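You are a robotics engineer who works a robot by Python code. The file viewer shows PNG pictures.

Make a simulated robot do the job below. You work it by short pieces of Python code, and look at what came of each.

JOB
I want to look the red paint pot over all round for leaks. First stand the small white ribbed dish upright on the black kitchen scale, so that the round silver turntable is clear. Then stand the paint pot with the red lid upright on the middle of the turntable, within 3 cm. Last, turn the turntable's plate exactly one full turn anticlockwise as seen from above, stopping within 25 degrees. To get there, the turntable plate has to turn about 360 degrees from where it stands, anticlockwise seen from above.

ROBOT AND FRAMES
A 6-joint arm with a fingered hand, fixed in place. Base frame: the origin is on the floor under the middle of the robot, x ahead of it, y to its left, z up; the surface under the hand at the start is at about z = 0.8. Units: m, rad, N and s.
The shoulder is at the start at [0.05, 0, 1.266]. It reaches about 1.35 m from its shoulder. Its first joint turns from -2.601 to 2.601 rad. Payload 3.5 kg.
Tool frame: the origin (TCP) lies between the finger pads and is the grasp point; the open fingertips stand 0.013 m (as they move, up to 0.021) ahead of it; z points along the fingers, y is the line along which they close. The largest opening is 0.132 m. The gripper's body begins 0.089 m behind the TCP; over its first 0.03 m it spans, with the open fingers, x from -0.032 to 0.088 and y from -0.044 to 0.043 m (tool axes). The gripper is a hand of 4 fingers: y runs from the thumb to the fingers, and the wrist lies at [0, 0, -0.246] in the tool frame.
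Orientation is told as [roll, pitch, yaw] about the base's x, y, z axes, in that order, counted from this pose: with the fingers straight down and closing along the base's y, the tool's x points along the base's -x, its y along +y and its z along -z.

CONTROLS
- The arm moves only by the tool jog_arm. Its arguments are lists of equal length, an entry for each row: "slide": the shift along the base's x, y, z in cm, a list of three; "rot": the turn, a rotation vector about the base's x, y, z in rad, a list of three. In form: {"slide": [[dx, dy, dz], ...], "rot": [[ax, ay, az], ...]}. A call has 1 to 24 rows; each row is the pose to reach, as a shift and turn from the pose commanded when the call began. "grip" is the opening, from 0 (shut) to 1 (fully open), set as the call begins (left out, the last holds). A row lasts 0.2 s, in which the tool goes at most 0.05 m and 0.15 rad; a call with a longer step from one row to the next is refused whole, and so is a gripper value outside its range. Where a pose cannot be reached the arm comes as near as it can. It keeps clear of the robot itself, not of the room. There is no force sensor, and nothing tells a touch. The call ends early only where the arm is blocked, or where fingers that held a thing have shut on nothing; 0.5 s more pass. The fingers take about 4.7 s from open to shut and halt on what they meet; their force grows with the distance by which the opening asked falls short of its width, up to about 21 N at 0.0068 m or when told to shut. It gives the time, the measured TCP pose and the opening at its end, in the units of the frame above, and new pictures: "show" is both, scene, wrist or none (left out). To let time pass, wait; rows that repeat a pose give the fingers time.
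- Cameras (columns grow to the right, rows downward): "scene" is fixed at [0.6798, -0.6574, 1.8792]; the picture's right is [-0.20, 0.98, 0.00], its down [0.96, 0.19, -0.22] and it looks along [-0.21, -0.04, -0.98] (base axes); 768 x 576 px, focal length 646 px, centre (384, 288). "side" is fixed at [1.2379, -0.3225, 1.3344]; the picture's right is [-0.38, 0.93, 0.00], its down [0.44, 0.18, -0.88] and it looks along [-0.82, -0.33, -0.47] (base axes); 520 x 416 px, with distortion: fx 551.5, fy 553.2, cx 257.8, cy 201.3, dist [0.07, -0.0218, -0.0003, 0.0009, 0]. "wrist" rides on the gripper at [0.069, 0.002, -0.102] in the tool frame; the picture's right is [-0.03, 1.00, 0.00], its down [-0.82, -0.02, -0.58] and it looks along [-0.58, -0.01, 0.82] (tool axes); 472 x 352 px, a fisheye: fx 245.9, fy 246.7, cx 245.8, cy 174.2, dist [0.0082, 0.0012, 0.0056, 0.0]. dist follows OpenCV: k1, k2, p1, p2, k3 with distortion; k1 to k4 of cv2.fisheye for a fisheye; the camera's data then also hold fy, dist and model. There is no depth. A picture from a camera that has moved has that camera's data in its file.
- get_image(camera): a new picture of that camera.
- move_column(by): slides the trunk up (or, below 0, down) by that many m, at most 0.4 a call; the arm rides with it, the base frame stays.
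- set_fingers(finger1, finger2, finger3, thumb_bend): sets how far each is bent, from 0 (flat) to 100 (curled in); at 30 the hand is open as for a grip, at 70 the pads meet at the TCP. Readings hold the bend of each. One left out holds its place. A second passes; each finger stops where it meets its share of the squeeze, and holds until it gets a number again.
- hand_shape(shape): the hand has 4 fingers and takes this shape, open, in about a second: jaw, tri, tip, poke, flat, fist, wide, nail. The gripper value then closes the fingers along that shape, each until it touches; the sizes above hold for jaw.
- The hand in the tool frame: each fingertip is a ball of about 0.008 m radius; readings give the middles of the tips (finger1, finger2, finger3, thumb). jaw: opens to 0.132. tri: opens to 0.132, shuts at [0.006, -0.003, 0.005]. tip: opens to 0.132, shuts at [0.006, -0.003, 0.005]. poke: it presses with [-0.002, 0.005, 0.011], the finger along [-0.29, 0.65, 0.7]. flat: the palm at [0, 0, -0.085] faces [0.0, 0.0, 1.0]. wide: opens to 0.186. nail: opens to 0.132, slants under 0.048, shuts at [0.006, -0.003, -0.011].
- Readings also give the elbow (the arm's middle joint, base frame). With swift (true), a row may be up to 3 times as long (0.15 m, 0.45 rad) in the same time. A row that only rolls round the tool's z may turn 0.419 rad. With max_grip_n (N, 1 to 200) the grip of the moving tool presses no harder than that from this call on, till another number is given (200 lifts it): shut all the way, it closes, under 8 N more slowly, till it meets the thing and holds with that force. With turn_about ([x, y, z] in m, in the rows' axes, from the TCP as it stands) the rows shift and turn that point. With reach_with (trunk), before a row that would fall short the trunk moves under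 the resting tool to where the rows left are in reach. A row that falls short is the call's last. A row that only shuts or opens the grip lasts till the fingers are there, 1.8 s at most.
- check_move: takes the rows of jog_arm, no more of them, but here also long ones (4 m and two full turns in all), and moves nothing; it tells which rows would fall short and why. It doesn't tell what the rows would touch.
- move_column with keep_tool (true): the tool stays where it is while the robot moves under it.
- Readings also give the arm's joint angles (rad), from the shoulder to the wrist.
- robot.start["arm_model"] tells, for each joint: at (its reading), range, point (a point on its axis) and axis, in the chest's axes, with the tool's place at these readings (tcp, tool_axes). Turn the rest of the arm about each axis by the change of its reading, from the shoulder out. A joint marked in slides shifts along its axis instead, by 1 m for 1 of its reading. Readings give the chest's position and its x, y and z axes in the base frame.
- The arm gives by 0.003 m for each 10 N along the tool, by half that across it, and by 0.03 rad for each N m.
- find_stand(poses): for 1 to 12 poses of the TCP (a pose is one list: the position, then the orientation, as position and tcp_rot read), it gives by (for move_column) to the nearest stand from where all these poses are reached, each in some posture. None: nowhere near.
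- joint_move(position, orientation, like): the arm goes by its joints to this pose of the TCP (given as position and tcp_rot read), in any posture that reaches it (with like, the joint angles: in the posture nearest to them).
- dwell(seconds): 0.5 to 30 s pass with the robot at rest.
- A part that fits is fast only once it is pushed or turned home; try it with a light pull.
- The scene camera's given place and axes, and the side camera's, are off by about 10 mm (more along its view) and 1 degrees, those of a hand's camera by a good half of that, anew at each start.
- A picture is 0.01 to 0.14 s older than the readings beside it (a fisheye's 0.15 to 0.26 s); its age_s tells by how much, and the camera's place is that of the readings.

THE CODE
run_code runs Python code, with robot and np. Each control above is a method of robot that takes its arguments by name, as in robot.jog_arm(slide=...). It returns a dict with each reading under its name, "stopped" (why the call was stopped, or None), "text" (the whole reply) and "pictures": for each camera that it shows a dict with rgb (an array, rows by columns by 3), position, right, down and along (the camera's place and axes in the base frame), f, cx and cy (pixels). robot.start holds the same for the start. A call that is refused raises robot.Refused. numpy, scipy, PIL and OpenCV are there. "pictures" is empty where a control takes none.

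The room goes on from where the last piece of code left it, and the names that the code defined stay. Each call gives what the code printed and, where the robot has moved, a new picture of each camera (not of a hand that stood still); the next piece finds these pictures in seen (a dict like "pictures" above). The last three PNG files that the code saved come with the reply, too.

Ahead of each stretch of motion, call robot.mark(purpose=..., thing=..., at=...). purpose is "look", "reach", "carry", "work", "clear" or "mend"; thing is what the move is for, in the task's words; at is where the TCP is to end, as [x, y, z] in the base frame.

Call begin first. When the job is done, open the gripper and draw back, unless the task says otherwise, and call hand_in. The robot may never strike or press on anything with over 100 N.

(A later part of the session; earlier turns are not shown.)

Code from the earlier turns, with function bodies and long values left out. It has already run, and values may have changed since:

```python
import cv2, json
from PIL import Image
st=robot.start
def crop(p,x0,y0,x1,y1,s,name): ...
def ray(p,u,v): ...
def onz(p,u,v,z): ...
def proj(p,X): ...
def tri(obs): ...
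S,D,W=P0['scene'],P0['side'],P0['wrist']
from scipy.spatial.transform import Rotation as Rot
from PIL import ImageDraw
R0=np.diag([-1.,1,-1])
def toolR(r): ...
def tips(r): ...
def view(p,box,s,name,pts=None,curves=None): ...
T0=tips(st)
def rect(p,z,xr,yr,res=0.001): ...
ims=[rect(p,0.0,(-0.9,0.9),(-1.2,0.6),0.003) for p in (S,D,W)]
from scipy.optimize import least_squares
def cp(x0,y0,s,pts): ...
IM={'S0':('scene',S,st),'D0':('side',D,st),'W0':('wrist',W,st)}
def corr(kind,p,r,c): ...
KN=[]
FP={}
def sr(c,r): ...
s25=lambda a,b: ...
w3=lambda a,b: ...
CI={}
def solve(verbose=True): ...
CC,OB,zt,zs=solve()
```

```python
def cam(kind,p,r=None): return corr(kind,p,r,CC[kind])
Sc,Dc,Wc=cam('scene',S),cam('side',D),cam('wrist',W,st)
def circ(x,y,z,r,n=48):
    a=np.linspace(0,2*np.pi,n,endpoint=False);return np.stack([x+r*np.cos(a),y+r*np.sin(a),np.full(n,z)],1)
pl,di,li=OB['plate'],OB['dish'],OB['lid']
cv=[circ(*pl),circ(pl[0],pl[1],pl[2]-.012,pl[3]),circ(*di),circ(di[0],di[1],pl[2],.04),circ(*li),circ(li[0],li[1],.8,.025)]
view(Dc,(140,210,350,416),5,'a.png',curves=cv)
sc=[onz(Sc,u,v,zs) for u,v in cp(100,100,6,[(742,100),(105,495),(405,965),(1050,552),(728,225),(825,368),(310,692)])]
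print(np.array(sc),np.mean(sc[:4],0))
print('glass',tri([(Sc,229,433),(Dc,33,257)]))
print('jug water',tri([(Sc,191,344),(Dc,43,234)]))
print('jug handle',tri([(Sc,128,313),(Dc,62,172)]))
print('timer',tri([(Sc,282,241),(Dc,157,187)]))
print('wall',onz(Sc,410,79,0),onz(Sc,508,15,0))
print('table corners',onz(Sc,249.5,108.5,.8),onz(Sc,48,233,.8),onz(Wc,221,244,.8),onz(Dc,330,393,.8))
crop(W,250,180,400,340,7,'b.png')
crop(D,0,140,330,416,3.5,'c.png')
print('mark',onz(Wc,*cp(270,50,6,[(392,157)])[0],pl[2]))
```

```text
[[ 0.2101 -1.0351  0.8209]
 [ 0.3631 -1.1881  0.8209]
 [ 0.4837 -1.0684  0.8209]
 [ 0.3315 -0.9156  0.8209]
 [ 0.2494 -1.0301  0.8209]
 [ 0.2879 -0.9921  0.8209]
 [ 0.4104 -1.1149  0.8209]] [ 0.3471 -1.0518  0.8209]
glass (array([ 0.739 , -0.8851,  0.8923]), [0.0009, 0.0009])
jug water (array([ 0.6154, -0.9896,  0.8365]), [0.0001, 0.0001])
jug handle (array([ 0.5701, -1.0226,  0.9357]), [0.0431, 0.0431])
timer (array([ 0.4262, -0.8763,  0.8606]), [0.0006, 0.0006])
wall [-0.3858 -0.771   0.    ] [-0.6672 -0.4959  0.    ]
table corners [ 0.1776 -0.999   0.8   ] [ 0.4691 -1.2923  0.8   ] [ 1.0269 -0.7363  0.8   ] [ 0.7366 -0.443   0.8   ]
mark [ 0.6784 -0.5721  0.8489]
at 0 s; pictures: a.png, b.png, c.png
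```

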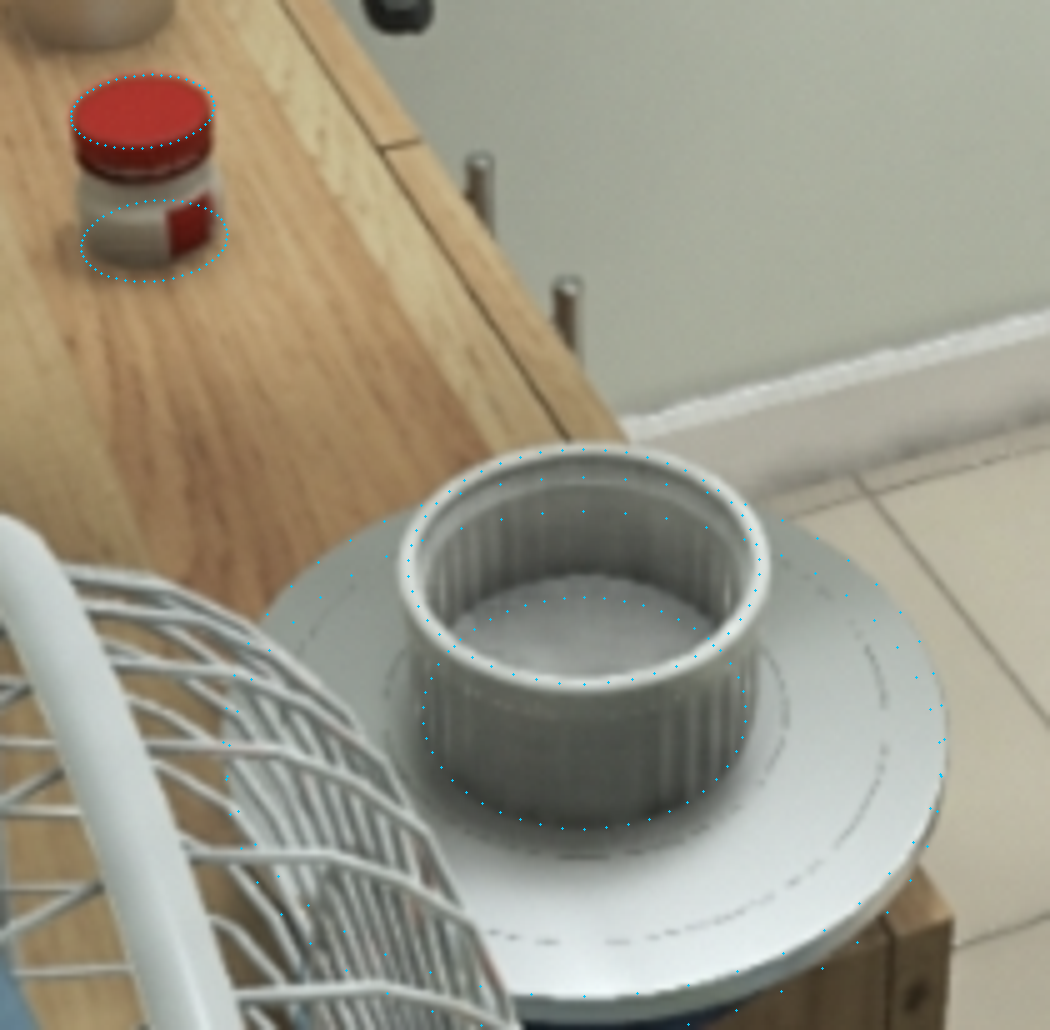

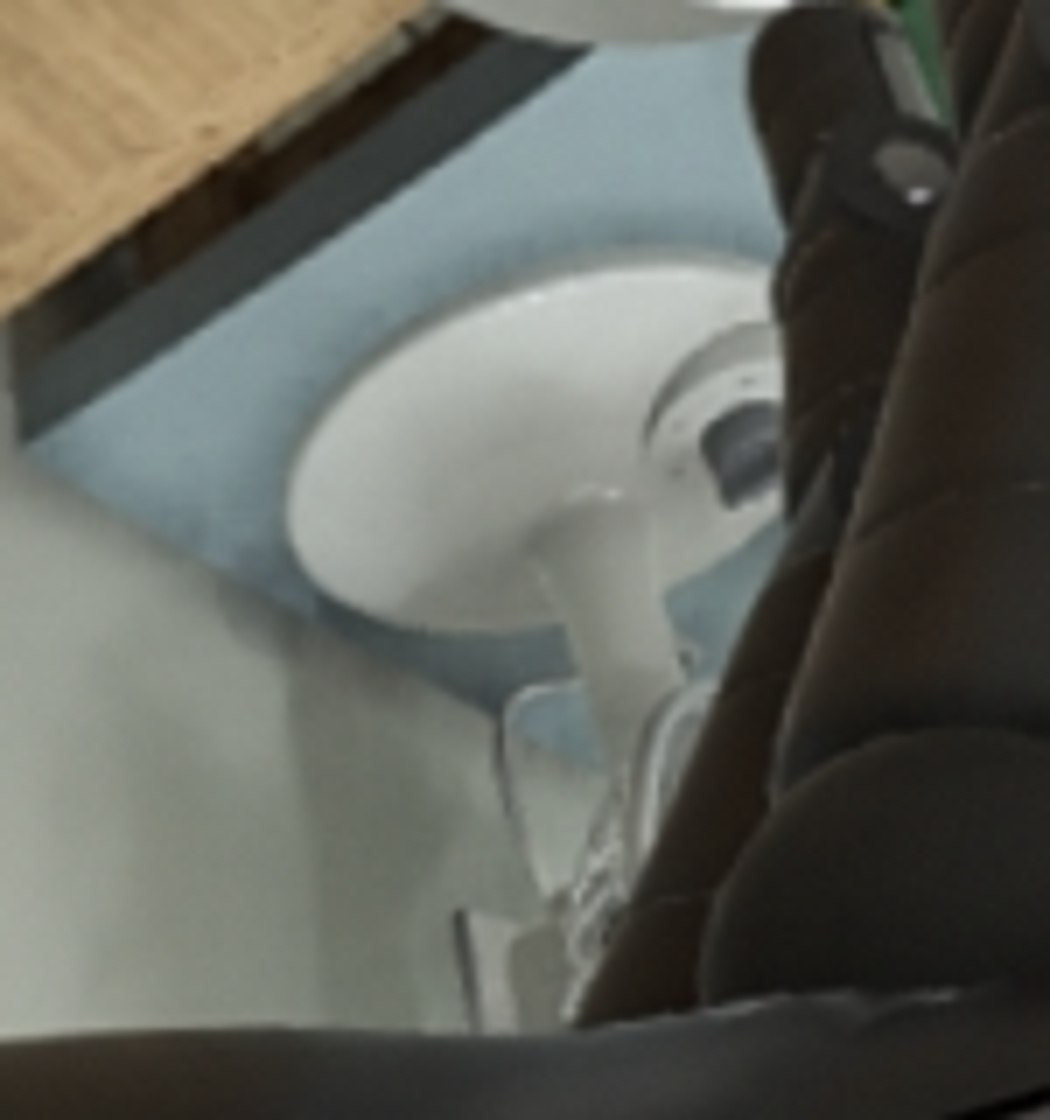

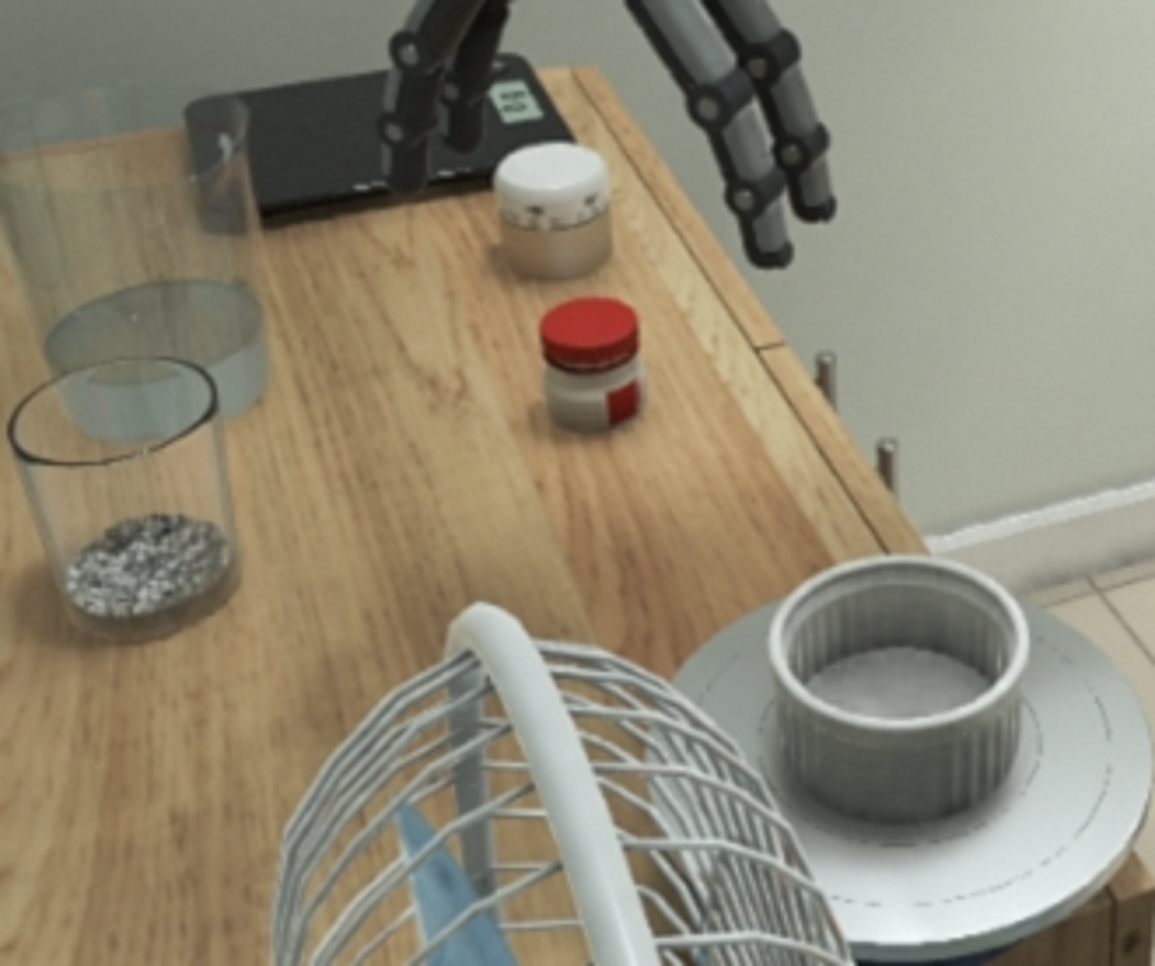

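```python
cmd=np.array([0.6968,-0.6730,1.0198]);cyaw=0.0
def chk(ps):
    r=robot.check_move(slide=[list((np.array(p[:3])-cmd)*100) for p in ps],rot=[[0,0,p[3]-cyaw] for p in ps]);print(r['text'])
chk([[0.752,-0.5355,0.94,-0.65],[0.752,-0.5355,0.874,-0.65],[0.752,-0.5355,0.94,-0.65],[0.352,-1.057,0.93,-2.35],[0.352,-1.057,0.846,-2.35],[0.352,-1.057,0.93,-2.35],[0.55,-0.78,0.92,-3.7],[0.55,-0.78,0.825,-3.7],[0.55,-0.78,0.92,-3.7],[0.752,-0.5355,0.92,-5.0],[0.752,-0.5355,0.86,-5.0]])
```

```text
would fall short: row 1, 2, 3, 4, 5, 6, 7, 8, 9, 10, 11 (row 1: the arm can't take that pose from this posture; short by 0.166 m and 0.646 rad; no clear posture reaches the last pose from here; with reach_with the robot looks for a place from which the rows are in reach)
fingertips at the last pose, as now bent (base frame): [[0.676, -0.532, 0.855], [0.686, -0.497, 0.855], [0.828, -0.539, 0.855], [0.818, -0.574, 0.855]]
at 0 s; pictures: scene, wrist, side
```

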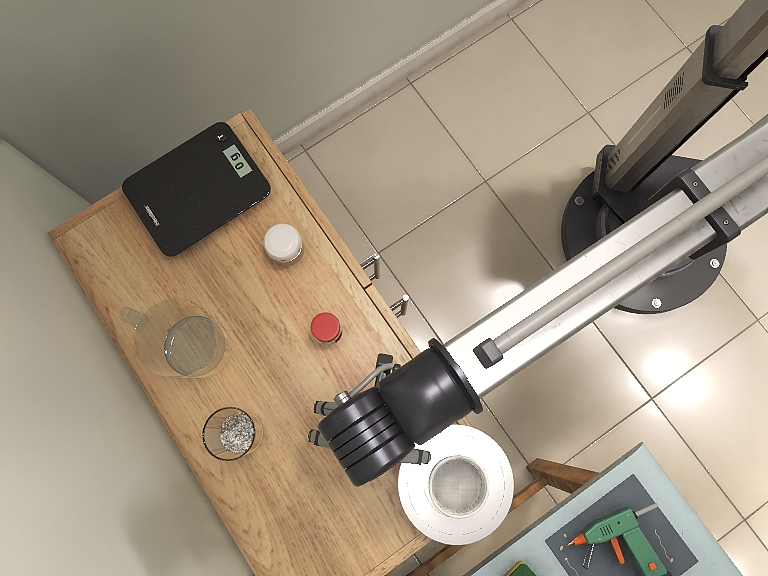

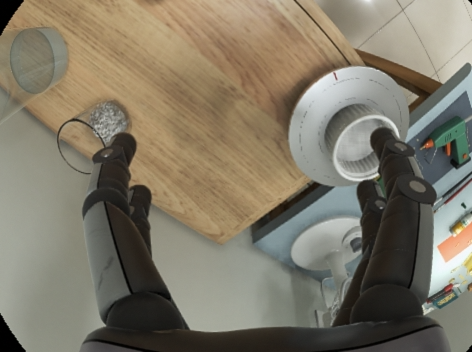

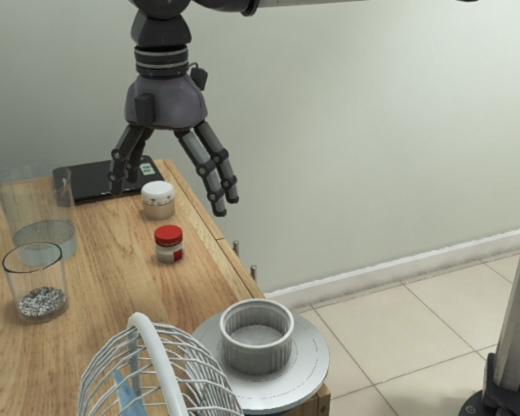

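```python
for ps in ([[0.752,-0.5355,cmd[2],-0.65]],[[cmd[0],cmd[1],cmd[2]-.005,0]],[[cmd[0],cmd[1],cmd[2]-.02,0]],[[cmd[0],cmd[1],cmd[2]-.04,0]],[[cmd[0],cmd[1],cmd[2]-.02*i,0] for i in range(1,10)],[[0.752,-0.5355,cmd[2],-0.65],[0.352,-1.057,cmd[2],-2.35],[0.55,-0.78,cmd[2],-3.7],[0.752,-0.5355,cmd[2],-5.0]]):
    print(ps);chk(ps)
print(robot.find_stand(poses=[[0.752,-0.5355,0.874,0,0,-0.65]])['text'])
print(robot.find_stand(poses=[[0.752,-0.5355,0.874,0,0,-0.65],[0.752,-0.5355,0.93,0,0,-0.65]])['text'])
```

```text
[[0.752, -0.5355, np.float64(1.0198), -0.65]]
every row is in reach
fingertips at the last pose, as now bent (base frame): [[0.783, -0.466, 1.015], [0.811, -0.488, 1.015], [0.722, -0.605, 1.015], [0.693, -0.584, 1.015]]
[[np.float64(0.6968), np.float64(-0.673), np.float64(1.0148000000000001), 0]]
would fall short: row 1 (row 1: the arm can't take that pose from this posture; short by 0.005 m and 0.0 rad; no clear posture reaches the last pose from here; with reach_with the robot looks for a place from which the rows are in reach)
fingertips at the last pose, as now bent (base frame): [[0.679, -0.599, 1.01], [0.715, -0.599, 1.01], [0.715, -0.747, 1.01], [0.679, -0.747, 1.01]]
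[[np.float64(0.6968), np.float64(-0.673), np.float64(0.9998), 0]]
would fall short: row 1 (row 1: the arm can't take that pose from this posture; short by 0.02 m and 0.0 rad; no clear posture reaches the last pose from here; with reach_with the robot looks for a place from which the rows are in reach)
fingertips at the last pose, as now bent (base frame): [[0.679, -0.599, 0.995], [0.715, -0.599, 0.995], [0.715, -0.747, 0.995], [0.679, -0.747, 0.995]]
[[np.float64(0.6968), np.float64(-0.673), np.float64(0.9798), 0]]
would fall short: row 1 (row 1: the arm can't take that pose from this posture; short by 0.039 m and 0.0 rad; no clear posture reaches the last pose from here; with reach_with the robot looks for a place from which the rows are in reach)
fingertips at the last pose, as now bent (base frame): [[0.679, -0.599, 0.975], [0.715, -0.599, 0.975], [0.715, -0.747, 0.975], [0.679, -0.747, 0.975]]
[[np.float64(0.6968), np.float64(-0.673), np.float64(0.9998), 0], [np.float64(0.6968), np.float64(-0.673), np.float64(0.9798), 0], [np.float64(0.6968), np.float64(-0.673), np.float64(0.9598), 0], [np.float64(0.6968), np.float64(-0.673), np.float64(0.9398000000000001), 0], [np.float64(0.6968), np.float64(-0.673), np.float64(0.9198000000000001), 0], [np.float64(0.6968), np.float64(-0.673), np.float64(0.8998), 0], [np.float64(0.6968), np.float64(-0.673), np.float64(0.8798), 0], [np.float64(0.6968), np.float64(-0.673), np.float64(0.8598), 0], [np.float64(0.6968), np.float64(-0.673), np.float64(0.8398000000000001), 0]]
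would fall short: row 1, 2, 3, 4, 5, 6, 7, 8, 9 (row 1: the arm can't take that pose from this posture; short by 0.02 m and 0.0 rad; no clear posture reaches the last pose from here; with reach_with the robot looks for a place from which the rows are in reach)
fingertips at the last pose, as now bent (base frame): [[0.679, -0.599, 0.835], [0.715, -0.599, 0.835], [0.715, -0.747, 0.835], [0.679, -0.747, 0.835]]
[[0.752, -0.5355, np.float64(1.0198), -0.65], [0.352, -1.057, np.float64(1.0198), -2.35], [0.55, -0.78, np.float64(1.0198), -3.7], [0.752, -0.5355, np.float64(1.0198), -5.0]]
would fall short: row 2, 3, 4 (row 2: the arm can't take that pose from this posture; short by 0.247 m and 0.646 rad; another posture of the arm reaches the last pose; with reach_with the robot looks for a place from which the rows are in reach)
fingertips at the last pose, as now bent (base frame): [[0.676, -0.532, 1.015], [0.686, -0.497, 1.015], [0.828, -0.539, 1.015], [0.818, -0.574, 1.015]]
by: None
by: None
at 0 s; pictures: scene, wrist, side
```

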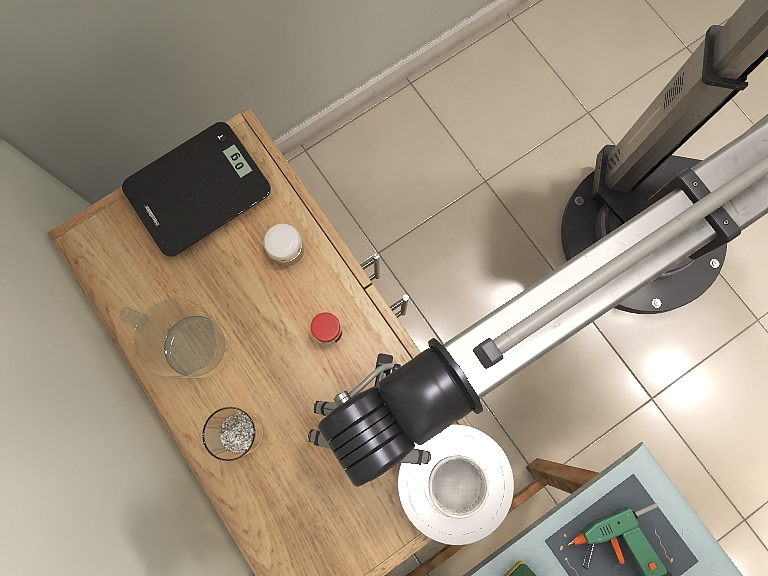

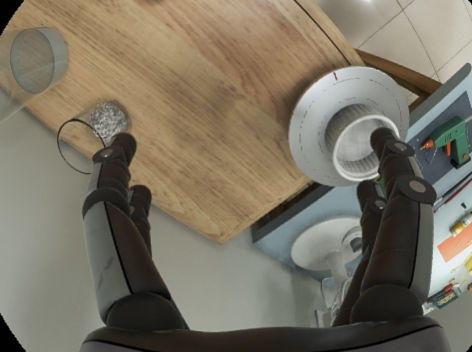

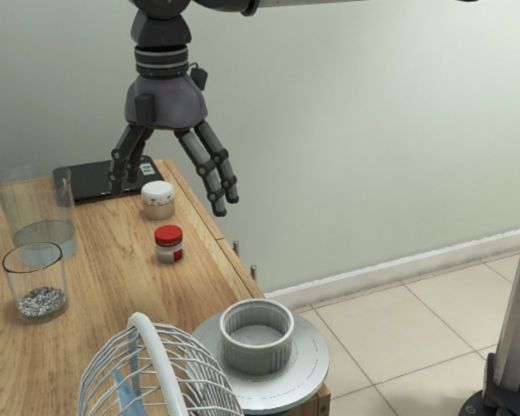

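```python
z=float(cmd[2])
def chk(ps):
    r=robot.check_move(slide=[list((np.array(p[:3])-cmd)*100) for p in ps],rot=[[0,0,p[3]-cyaw] for p in ps]);print('  ',r['text'].split('\n')[0])
for ps in ([[0.352,-1.057,z,0]],[[0.352,-1.057,z,-0.5]],[[0.352,-1.057,z,-2.35]],[[0.35,-1.04,z,-0.5]],[[0.37,-1.0,z,-0.5]],[[0.6968,-0.673,z,-.25*i] for i in range(1,22)],[[0.6968+.01*i*.693,-0.673-.01*i*.721,z,0] for i in range(1,22)],
  [[0.752,-0.5355,z,-0.65]]+[list(np.array([0.752,-0.5355,z,-0.65])*(1-t)+t*np.array([0.352,-1.057,z,-2.35])) for t in np.linspace(0,1,21)[1:]]):
    print(np.array(ps[-1]));chk(ps)
for p in ([0.352,-1.057,z,0,0,-0.65],[0.352,-1.057,z-.1,0,0,-0.65],[0.752,-0.5355,z-.1,0,0,-0.65]):
    print(robot.find_stand(poses=[p])['text'])
```

```text
[ 0.352  -1.057   1.0198  0.    ]
   every row is in reach
[ 0.352  -1.057   1.0198 -0.5   ]
   every row is in reach
[ 0.352  -1.057   1.0198 -2.35  ]
   would fall short: row 1 (row 1: the arm is stretched; short by 0.021 m and 0.105 rad; another posture of the arm reaches the last pose; with reach_with the robot looks for a place from which the rows are in reach)
[ 0.35   -1.04    1.0198 -0.5   ]
   every row is in reach
[ 0.37   -1.      1.0198 -0.5   ]
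   every row is in reach
[ 0.6968 -0.673   1.0198 -5.25  ]
   every row is in reach
[ 0.8423 -0.8244  1.0198  0.    ]
   would fall short: row 19, 20, 21 (row 19: joint 2, 3 at its end (1 is at the shoulder); short by 0.012 m and 0.0 rad; no clear posture reaches the last pose from here; with reach_with the robot looks for a place from which the rows are in reach)
[ 0.352  -1.057   1.0198 -2.35  ]
   would fall short: row 12, 13, 14, 15, 21 (row 12: the arm can't take that pose from this posture; short by 0.022 m and 0.052 rad; another posture of the arm reaches the last pose; with reach_with the robot looks for a place from which the rows are in reach)
by: None
by: None
by: -0.1
at 0 s; pictures: scene, wrist, side
```

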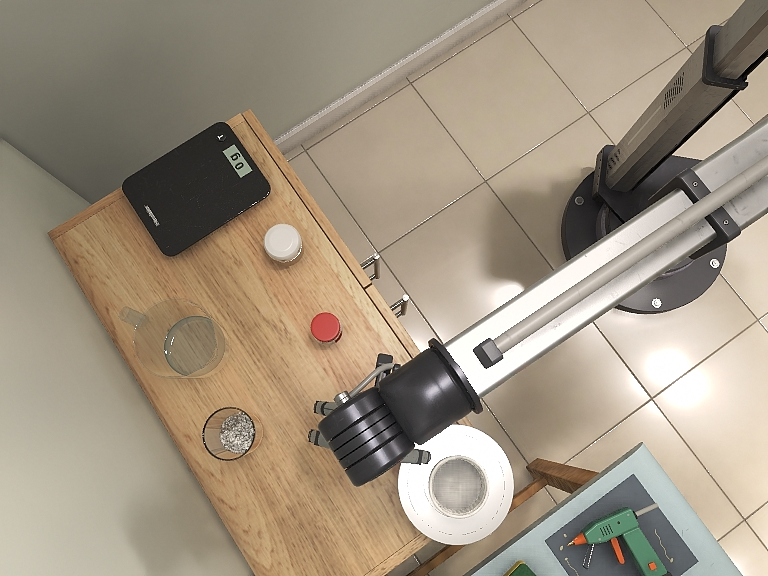

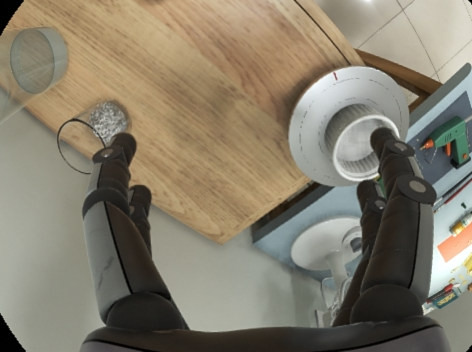

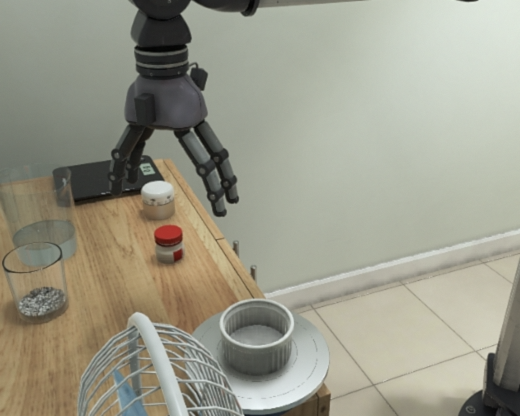

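```python
def line(a,b,n): return [list(np.array(a)*(1-t)+t*np.array(b)) for t in np.linspace(0,1,n+1)[1:]]
for y0,y1 in [(-.65,-.65),(-.65,-1.3),(-.65,-1.8),(-.65,-2.35),(-.65,-3),(-1.3,-1.95),(-1.3,-2.6),(-2,-2.65),(-2.7,-3.35)]:
    a=[0.752,-0.5355,z,y0];print(y0,y1);chk([a]+line(a,[0.350,-1.050,z,y1],20))
```

```text
-0.65 -0.65
   would fall short: row 12, 13, 14, 15, 21 (row 12: the arm can't take that pose from this posture; short by 0.022 m and 0.0 rad; another posture of the arm reaches the last pose; with reach_with the robot looks for a place from which the rows are in reach)
-0.65 -1.3
   would fall short: row 12, 13, 14, 15, 21 (row 12: the arm can't take that pose from this posture; short by 0.022 m and 0.017 rad; another posture of the arm reaches the last pose; with reach_with the robot looks for a place from which the rows are in reach)
-0.65 -1.8
   would fall short: row 12, 13, 14, 15, 21 (row 12: the arm can't take that pose from this posture; short by 0.022 m and 0.035 rad; another posture of the arm reaches the last pose; with reach_with the robot looks for a place from which the rows are in reach)
-0.65 -2.35
   would fall short: row 12, 13, 14, 15, 21 (row 12: the arm can't take that pose from this posture; short by 0.022 m and 0.052 rad; another posture of the arm reaches the last pose; with reach_with the robot looks for a place from which the rows are in reach)
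-0.65 -3
   would fall short: row 12, 13, 14, 15, 21 (row 12: the arm can't take that pose from this posture; short by 0.022 m and 0.07 rad; another posture of the arm reaches the last pose; with reach_with the robot looks for a place from which the rows are in reach)
-1.3 -1.95
   would fall short: row 8, 9, 10, 11, 17, 18, 19 (row 8: the arm can't take that pose from this posture; short by 0.022 m and 0.017 rad; another posture of the arm reaches the last pose; with reach_with the robot looks for a place from which the rows are in reach)
-1.3 -2.6
   would fall short: row 8, 9, 10, 11, 17, 18, 19 (row 8: the arm can't take that pose from this posture; short by 0.022 m and 0.035 rad; another posture of the arm reaches the last pose; with reach_with the robot looks for a place from which the rows are in reach)
-2 -2.65
   would fall short: row 3, 12, 13, 14 (row 3: the arm can't take that pose from this posture; short by 0.011 m and 0.017 rad; another posture of the arm reaches the last pose; with reach_with the robot looks for a place from which the rows are in reach)
-2.7 -3.35
   would fall short: row 8, 9, 10 (row 8: the arm can't take that pose from this posture; short by 0.023 m and 0.017 rad; another posture of the arm reaches the last pose; with reach_with the robot looks for a place from which the rows are in reach)
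at 0 s; pictures: scene, wrist, side
```

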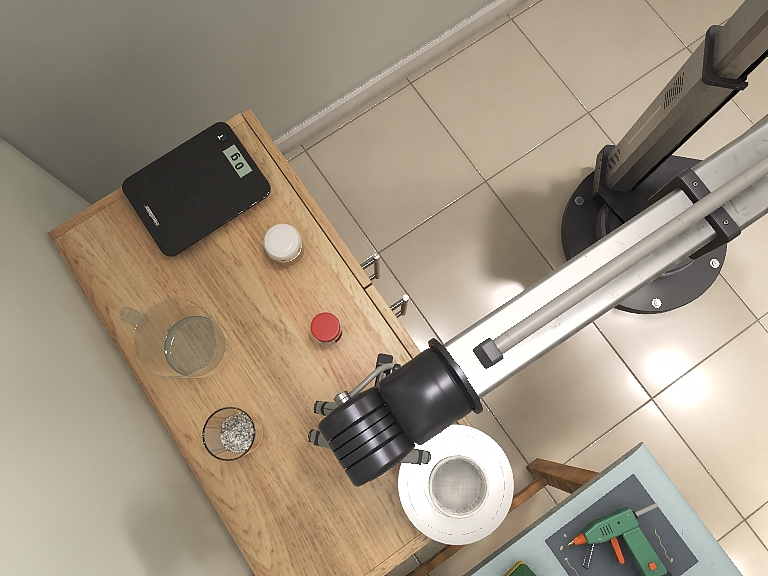

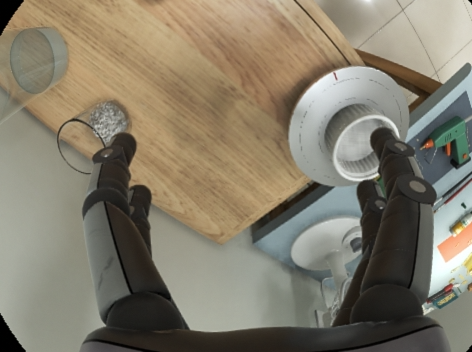

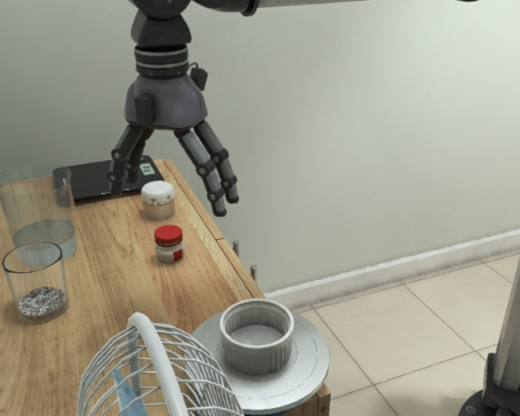

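```python
LOG=[]
def rep(r):
    LOG.append(r)
    print({k:r[k] for k in('stopped','clock','position','tcp_rot','finger_gap','bend','joint angles','chest position') if k in r})
def go(ps,**kw):
    global cmd,cyaw,last
    ps=np.array(ps,float)
    r=robot.jog_arm(slide=((ps[:,:3]-cmd)*100).tolist(),rot=[[0,0,float(p[3]-cyaw)] for p in ps],**kw)
    cmd=ps[-1,:3].copy();cyaw=float(ps[-1,3]);last=r;rep(r)
    if r['stopped'] or np.linalg.norm(np.array(r['position'])-cmd)>.004: print(r['text'])
    return r
def sm(t,a=0,b=1):
    t=np.clip((t-a)/(b-a),0,1);return t*t*(3-2*t)
def path(goal,n,xy=(0,1),zz=(0,1),yw=(0,1)):
    t=np.linspace(0,1,n+1)[1:];g=np.array(goal,float)
    return np.stack([cmd[0]+(g[0]-cmd[0])*sm(t,*xy),cmd[1]+(g[1]-cmd[1])*sm(t,*xy),cmd[2]+(g[2]-cmd[2])*sm(t,*zz),cyaw+(g[3]-cyaw)*sm(t,*yw)],1)
robot.mark(purpose='reach',thing='small white ribbed dish',at=[0.752,-0.5355,0.874])
r=go(path([0.7522,-0.5355,0.93,-0.65],13,xy=(0,.7),zz=(.5,1),yw=(0,.7)),grip=0.9)
```

```text
{'stopped': None, 'clock': 2.1, 'position': [0.746, -0.5521, 1.0197], 'tcp_rot': [-0.004, -0.002, -0.574], 'finger_gap': 0.1181, 'bend': [34.0, 34.0, 34.0, 34.0], 'joint angles': [0.67, 0.0, 0.169, 0.237, -0.003, -1.569, -1.669], 'chest position': [-0.0, 0.0007, 1.266]}
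clock: 2.1
position: [0.746, -0.5521, 1.0197]
tcp_rot: [-0.004, -0.002, -0.574]
finger_gap: 0.1181
shape: jaw
bend: [34.0, 34.0, 34.0, 34.0]
fingertips: [[0.0176, 0.0667, 0.005], [-0.0178, 0.0674, 0.0047], [-0.0181, -0.0671, 0.0048], [0.018, -0.0679, 0.0052]]
joint angles: [0.67, 0.0, 0.169, 0.237, -0.003, -1.569, -1.669]
elbow: [0.6678, -0.4861, 1.2647]
out of reach, approached as far as the arm can: row 8 (row 8: the arm can't take that pose from this posture; short by 0.017 m and 0.052 rad)
joints allow a turn about the tool's z of: [4.538, -1.222]
trunk travel left (down, up): [-0.931, 0.039]
chest position: [-0.0, 0.0007, 1.266]
chest axes: [[1.0, 0.0, 0.0], [0.0, 1.0, -0.0001], [0.0, 0.0001, 1.0]]
at 2 s; pictures: scene, wrist, side
```

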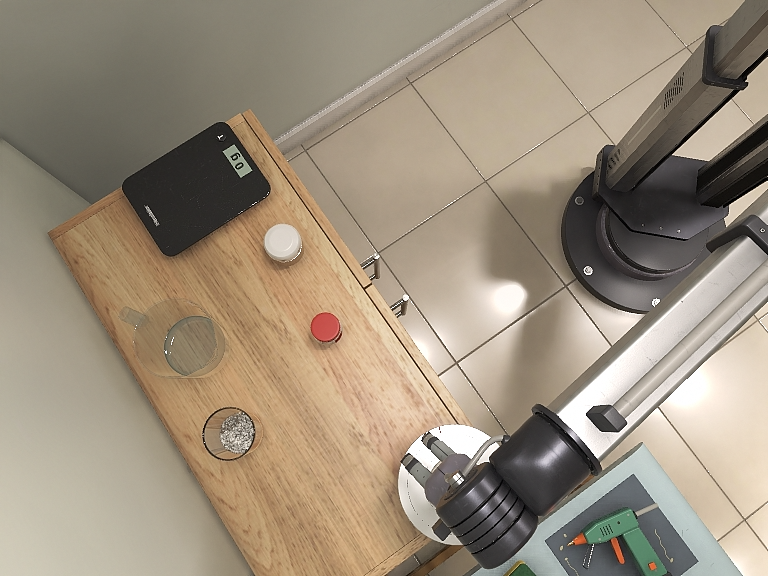

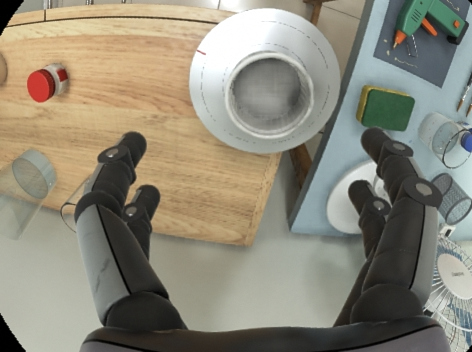

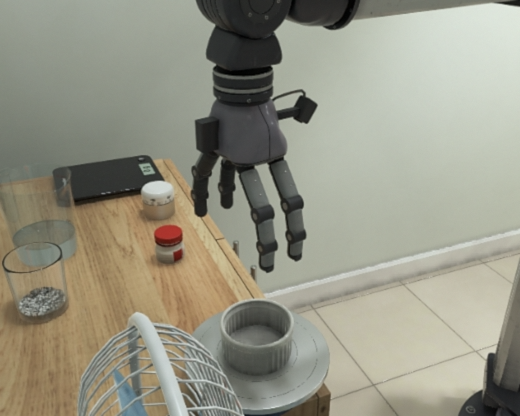

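```python
r1=last;P1=dict(seen)
cmd=np.array(r1['position']);cyaw=r1['tcp_rot'][2]
print({a:b for a,b in P1['wrist'].items() if a!='rgb'})
W1=cam('wrist',P1['wrist'],r1)
view(W1,(175,0,355,165),6,'a.png',curves=cv)
view(cam('side',P1['side']),(170,140,330,290),7,'b.png',tips(r1))
view(W1,(0,0,150,120),7,'c.png',curves=cv)
```

```text
{'position': array([ 0.6884, -0.5129,  1.1208]), 'right': array([ 0.5628,  0.8266, -0.003 ]), 'down': array([ 0.6752, -0.4575,  0.5786]), 'along': array([ 0.4768, -0.3277, -0.8156]), 'f': 245.9, 'cx': 245.8, 'cy': 174.2, 'fy': 246.7, 'dist': array([0.0082, 0.0012, 0.0056, 0.    ]), 'model': 'fisheye', 'age_s': 0.187}
at 2 s; pictures: a.png, b.png, c.png
```

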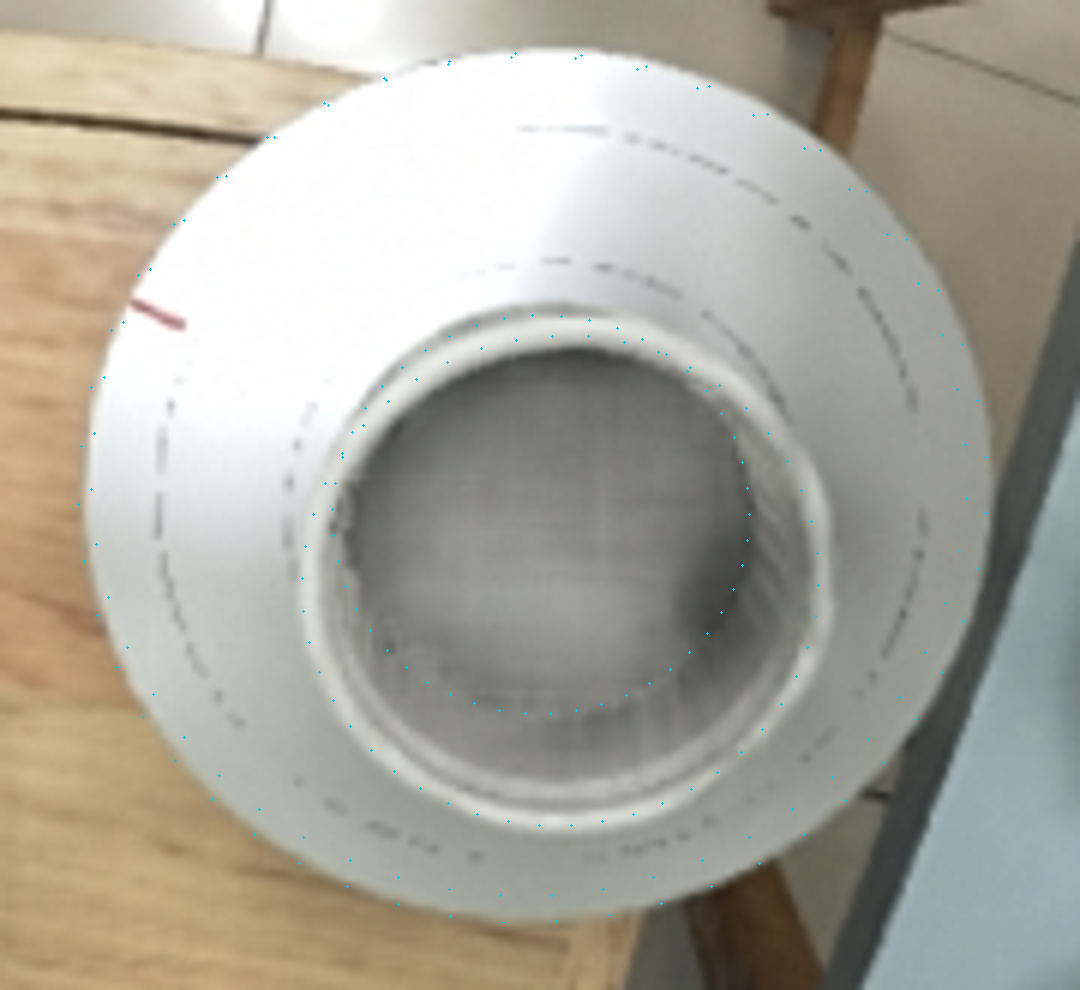

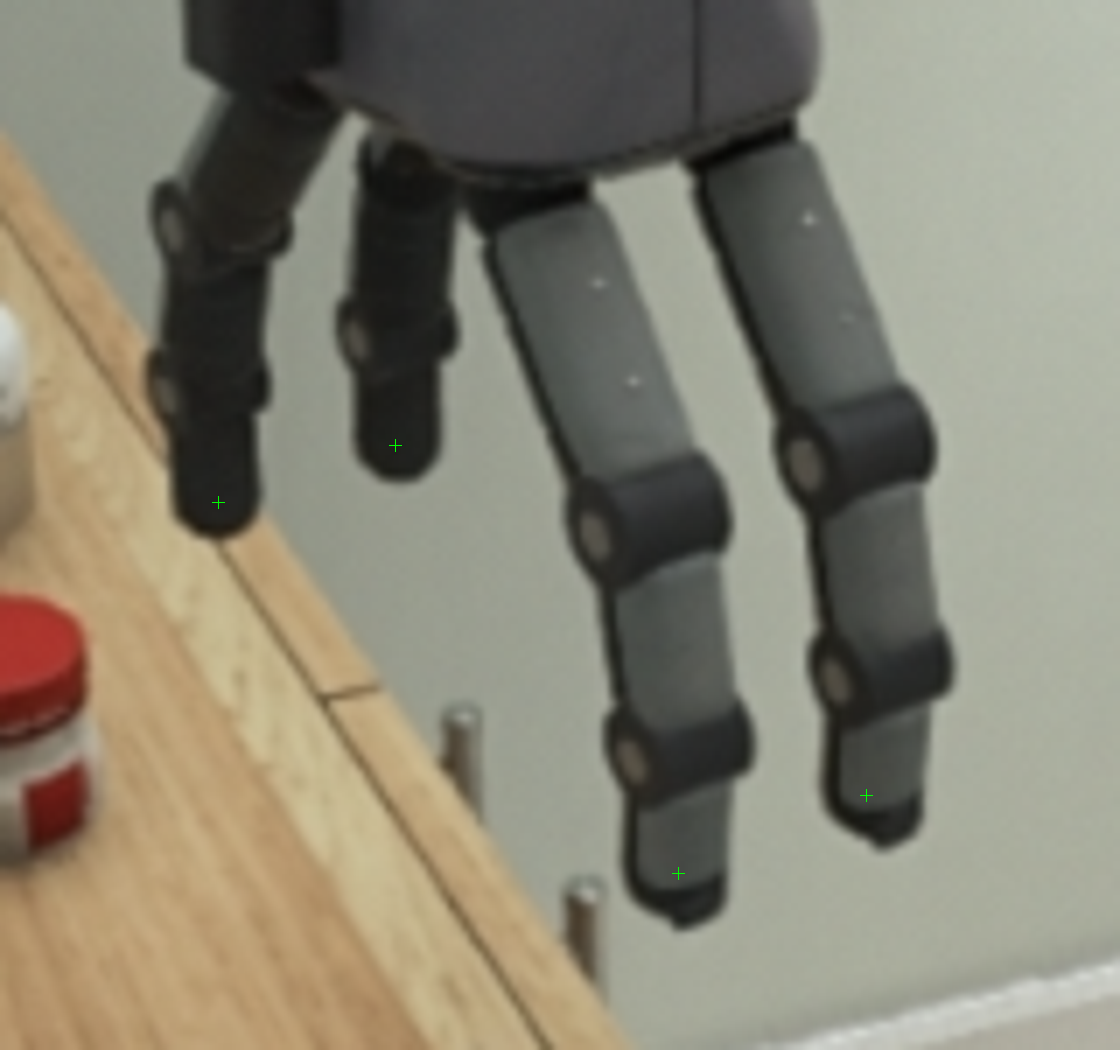

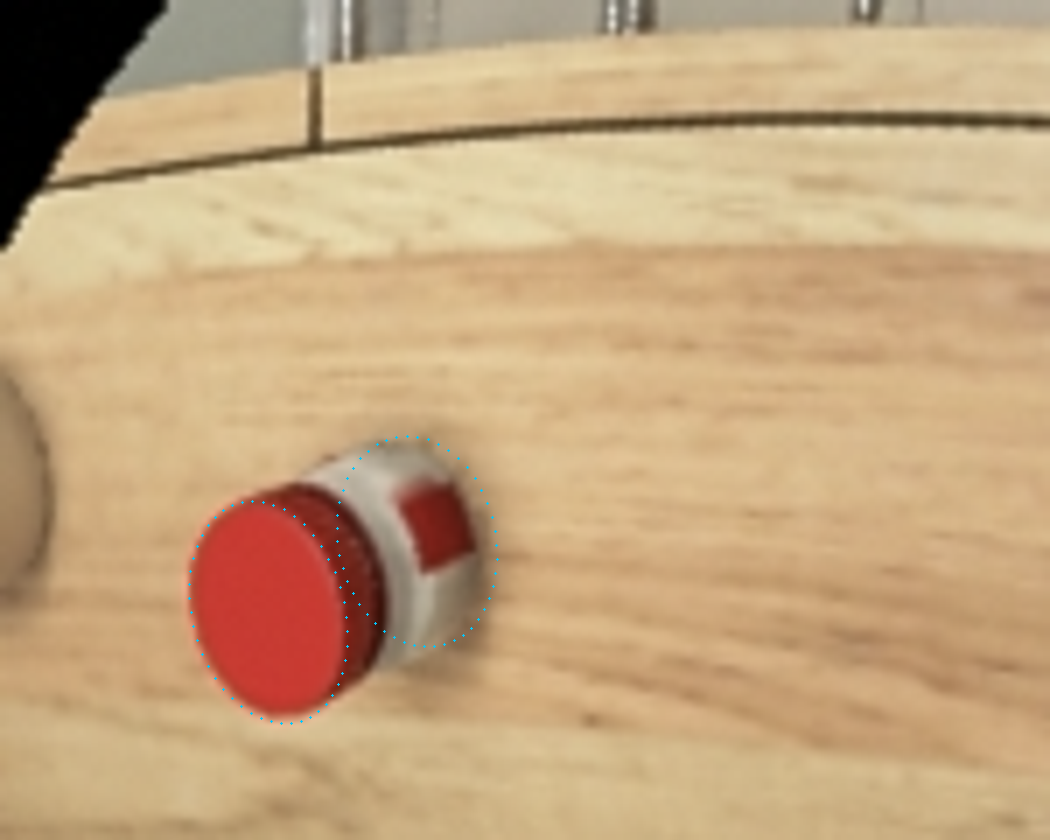

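```python
IM['W1']=('wrist',P1['wrist'],r1);IM['D1']=('side',P1['side'],r1)
for X,uv in zip(tips(r1),cp(170,140,7,[(872,800),(677,880),(216,497),(397,442)])): KN.append(('D1',X,uv,1.0))
CI['plate'][1].append(('W1',cp(175,0,6,[(550,47),(700,70),(850,160),(940,280),(993,480),(970,620),(900,748),(770,862),(650,905),(520,918),(350,880),(215,798),(125,680),(86,500),(130,295),(260,145),(390,75)])))
CI['dish'][1].append(('W1',cp(175,0,6,[(565,334),(720,385),(805,480),(823,590),(770,720),(670,800),(555,822),(420,782),(335,690),(311,570),(350,450),(440,368)])))
CI['lid'][1].append(('W1',cp(0,0,7,[(252,502),(205,530),(191,595),(215,672),(280,717),(328,692),(345,625),(318,540)])))
FP['gap'][1].append(('W1',cp(0,0,7,[(315,149)])[0]))
CC,OB,zt,zs=solve()
pl,di,li=OB['plate'],OB['dish'],OB['lid']
W1=cam('wrist',P1['wrist'],r1);Wc=cam('wrist',W,st)
for m in (onz(W1,*cp(175,0,6,[(159,314)])[0],pl[2]),onz(Wc,*cp(270,50,6,[(392,157)])[0],pl[2])):
    print('mark angle',np.degrees(np.arctan2(m[1]-pl[1],m[0]-pl[0])))
def col(z):
    global last
    r=robot.move_column(by=float(z-cmd[2]));cmd[2]=z;last=r;rep(r)
    if r['stopped']: print(r['text'])
    return r
assert np.hypot(di[0]-.7522,di[1]+.5355)<.003
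cmd[2]=1.0197
r=go(path([di[0],di[1],cmd[2],-0.70],3))
if 'out of reach' not in r['text'] and np.hypot(*(np.array(r['position'][:2])-di[:2]))<.003:
    col(0.875)
```

```text
cost 28.405669014557585 230 max 2.440478039392469
{'scene': array([-0.0019, -0.002 ,  0.0015,  0.0031, -0.0205, -0.0156]), 'side': array([-0.0049, -0.0119,  0.0039, -0.0018, -0.0017,  0.0036]), 'wrist': array([ 0.0067, -0.0055, -0.0055, -0.0065,  0.0023, -0.0036])}
zt,zs [0.7997 0.8202] [0.002  0.0023]
plate [ 0.7532 -0.535   0.8492  0.089 ] [0.001  0.0008 0.001  0.0003]
dish [ 0.7532 -0.5349  0.8956  0.0422] [0.0009 0.0007 0.0009 0.0002]
lid [ 0.5514 -0.7802  0.8518  0.0237] [0.0014 0.0014 0.0013 0.0003]
mark angle -153.699634642938
mark angle -153.39759565512358
{'stopped': None, 'clock': 3.2, 'position': [0.7541, -0.5352, 1.0197], 'tcp_rot': [-0.004, -0.001, -0.698], 'finger_gap': 0.1181, 'bend': [34.0, 34.0, 34.0, 34.0], 'joint angles': [0.649, 0.0, 0.168, 0.236, -0.003, -1.569, -1.52], 'chest position': [-0.0, 0.0005, 1.266]}
{'stopped': None, 'clock': 5.2, 'position': [0.7538, -0.535, 0.8745], 'tcp_rot': [-0.002, -0.001, -0.698], 'finger_gap': 0.1181, 'bend': [34.0, 34.0, 34.0, 34.0], 'joint angles': [0.649, 0.0, 0.168, 0.236, -0.002, -1.569, -1.522], 'chest position': [0.0006, 0.0, 1.1209]}
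at 5 s; pictures: scene, wrist, side
```

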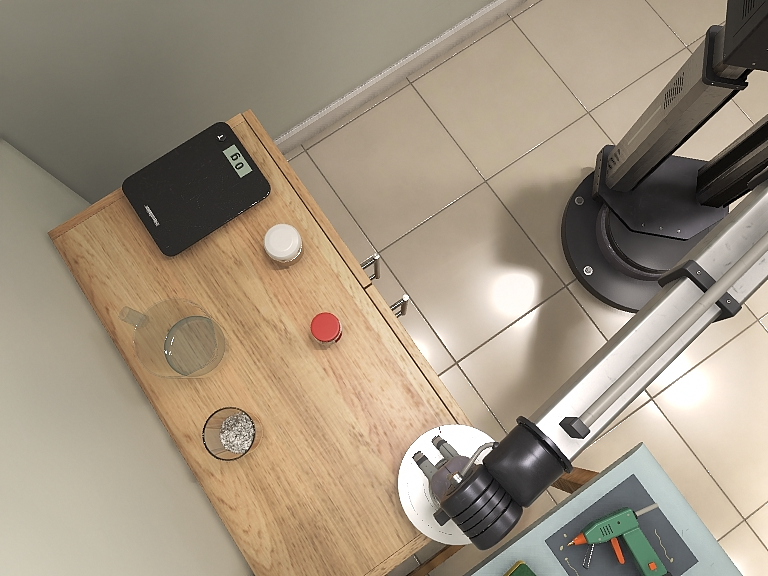

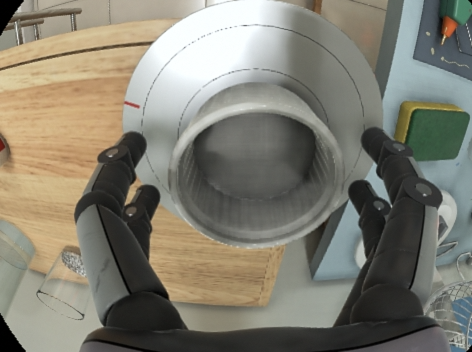

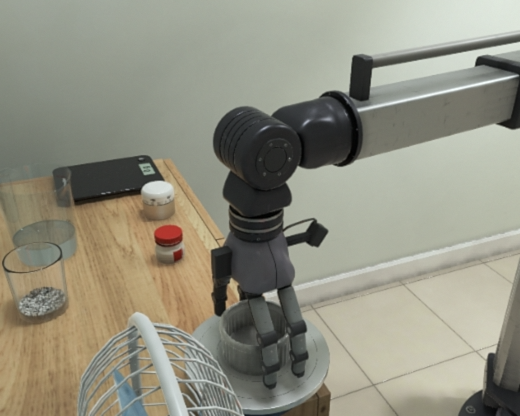

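```python
r2=last;P2=dict(seen)
def grip(g,**kw): return go([[*cmd,cyaw]],grip=g,**kw)
r=grip(0.0,max_grip_n=14);print(r['text'])
```

```text
{'stopped': None, 'clock': 7.7, 'position': [0.7547, -0.5346, 0.8756], 'tcp_rot': [-0.002, -0.001, -0.698], 'finger_gap': 0.0735, 'bend': [48.0, 48.0, 48.0, 48.0], 'joint angles': [0.649, 0.0, 0.168, 0.236, -0.002, -1.569, -1.522], 'chest position': [0.0003, -0.0009, 1.1218]}
clock: 7.7
position: [0.7547, -0.5346, 0.8756]
tcp_rot: [-0.002, -0.001, -0.698]
finger_gap: 0.0735
shape: jaw
bend: [48.0, 48.0, 48.0, 48.0]
fingertips: [[0.0175, 0.0448, 0.0052], [-0.0183, 0.0448, 0.0052], [-0.0174, -0.0443, 0.0049], [0.019, -0.0467, 0.0053]]
joint angles: [0.649, 0.0, 0.168, 0.236, -0.002, -1.569, -1.522]
elbow: [0.6758, -0.4728, 1.1204]
joints allow a turn about the tool's z of: [4.538, -1.396]
trunk travel left (down, up): [-0.786, 0.184]
chest position: [0.0003, -0.0009, 1.1218]
chest axes: [[1.0, 0.0, -0.0001], [0.0, 1.0, 0.0001], [0.0001, -0.0001, 1.0]]
at 8 s; pictures: scene, wrist, side
```

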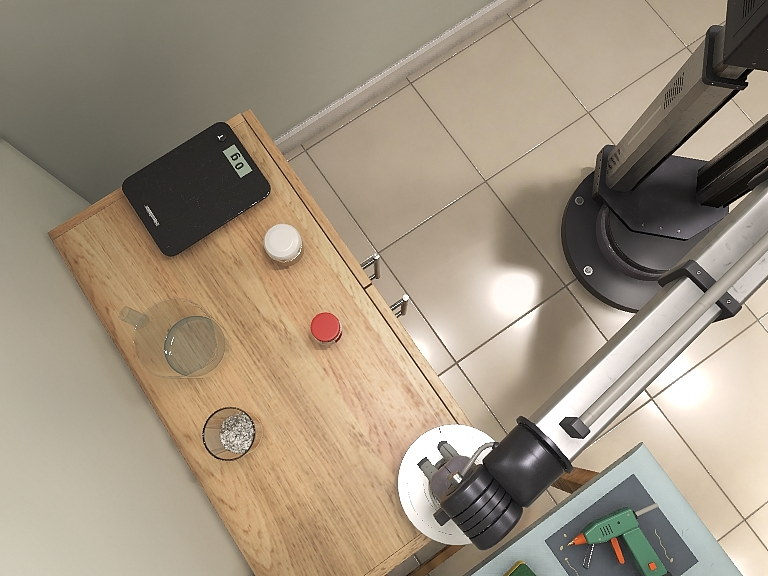

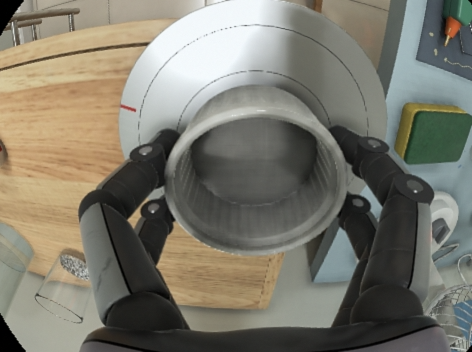

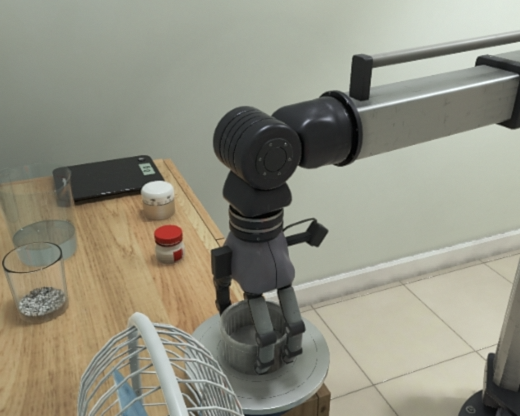

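```python
r3=last;P3=dict(seen)
Sc=cam('scene',S)
sc=np.array([onz(Sc,u,v,zs) for u,v in cp(100,100,6,[(742,100),(105,495),(405,965),(1050,552),(728,225),(825,368),(310,692)])])
print(sc,sc[:4].mean(0))
tgt=sc[:4].mean(0)[:2]+np.array([0.005,-0.001]);print(tgt,np.hypot(tgt[0]-.05,tgt[1]))
robot.mark(purpose='carry',thing='small white ribbed dish',at=[float(tgt[0]),float(tgt[1]),0.846])
col(0.92)
def bow(ps,b):
    ps=ps.copy();d=ps[-1,:2]-cmd[:2];s=(ps[:,:2]-cmd[:2])@d/(d@d)
    ps[:,:2]+=np.outer(4*s*(1-s),b);return ps
ps=bow(path([*tgt,cmd[2],-2.35],23),[-0.018,0.014]);chk(ps)
```

```text
[[ 0.212  -1.0349  0.8202]
 [ 0.365  -1.1879  0.8202]
 [ 0.4852 -1.0683  0.8202]
 [ 0.3329 -0.9156  0.8202]
 [ 0.2513 -1.03    0.8202]
 [ 0.2896 -0.992   0.8202]
 [ 0.4121 -1.1148  0.8202]] [ 0.3488 -1.0517  0.8202]
[ 0.3538 -1.0527] 1.0956592180642986
{'stopped': None, 'clock': 8.9, 'position': [0.7546, -0.535, 0.9204], 'tcp_rot': [-0.004, -0.001, -0.698], 'finger_gap': 0.0734, 'bend': [48.0, 48.0, 48.0, 48.0], 'joint angles': [0.649, 0.0, 0.168, 0.236, -0.003, -1.569, -1.522], 'chest position': [-0.0, 0.0003, 1.1678]}
   would fall short: row 14, 16, 17, 18, 19 (row 14: the arm can't take that pose from this posture; short by 0.011 m and 0.017 rad; another posture of the arm reaches the last pose; with reach_with the robot looks for a place from which the rows are in reach)
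at 9 s; pictures: scene, wrist, side
```

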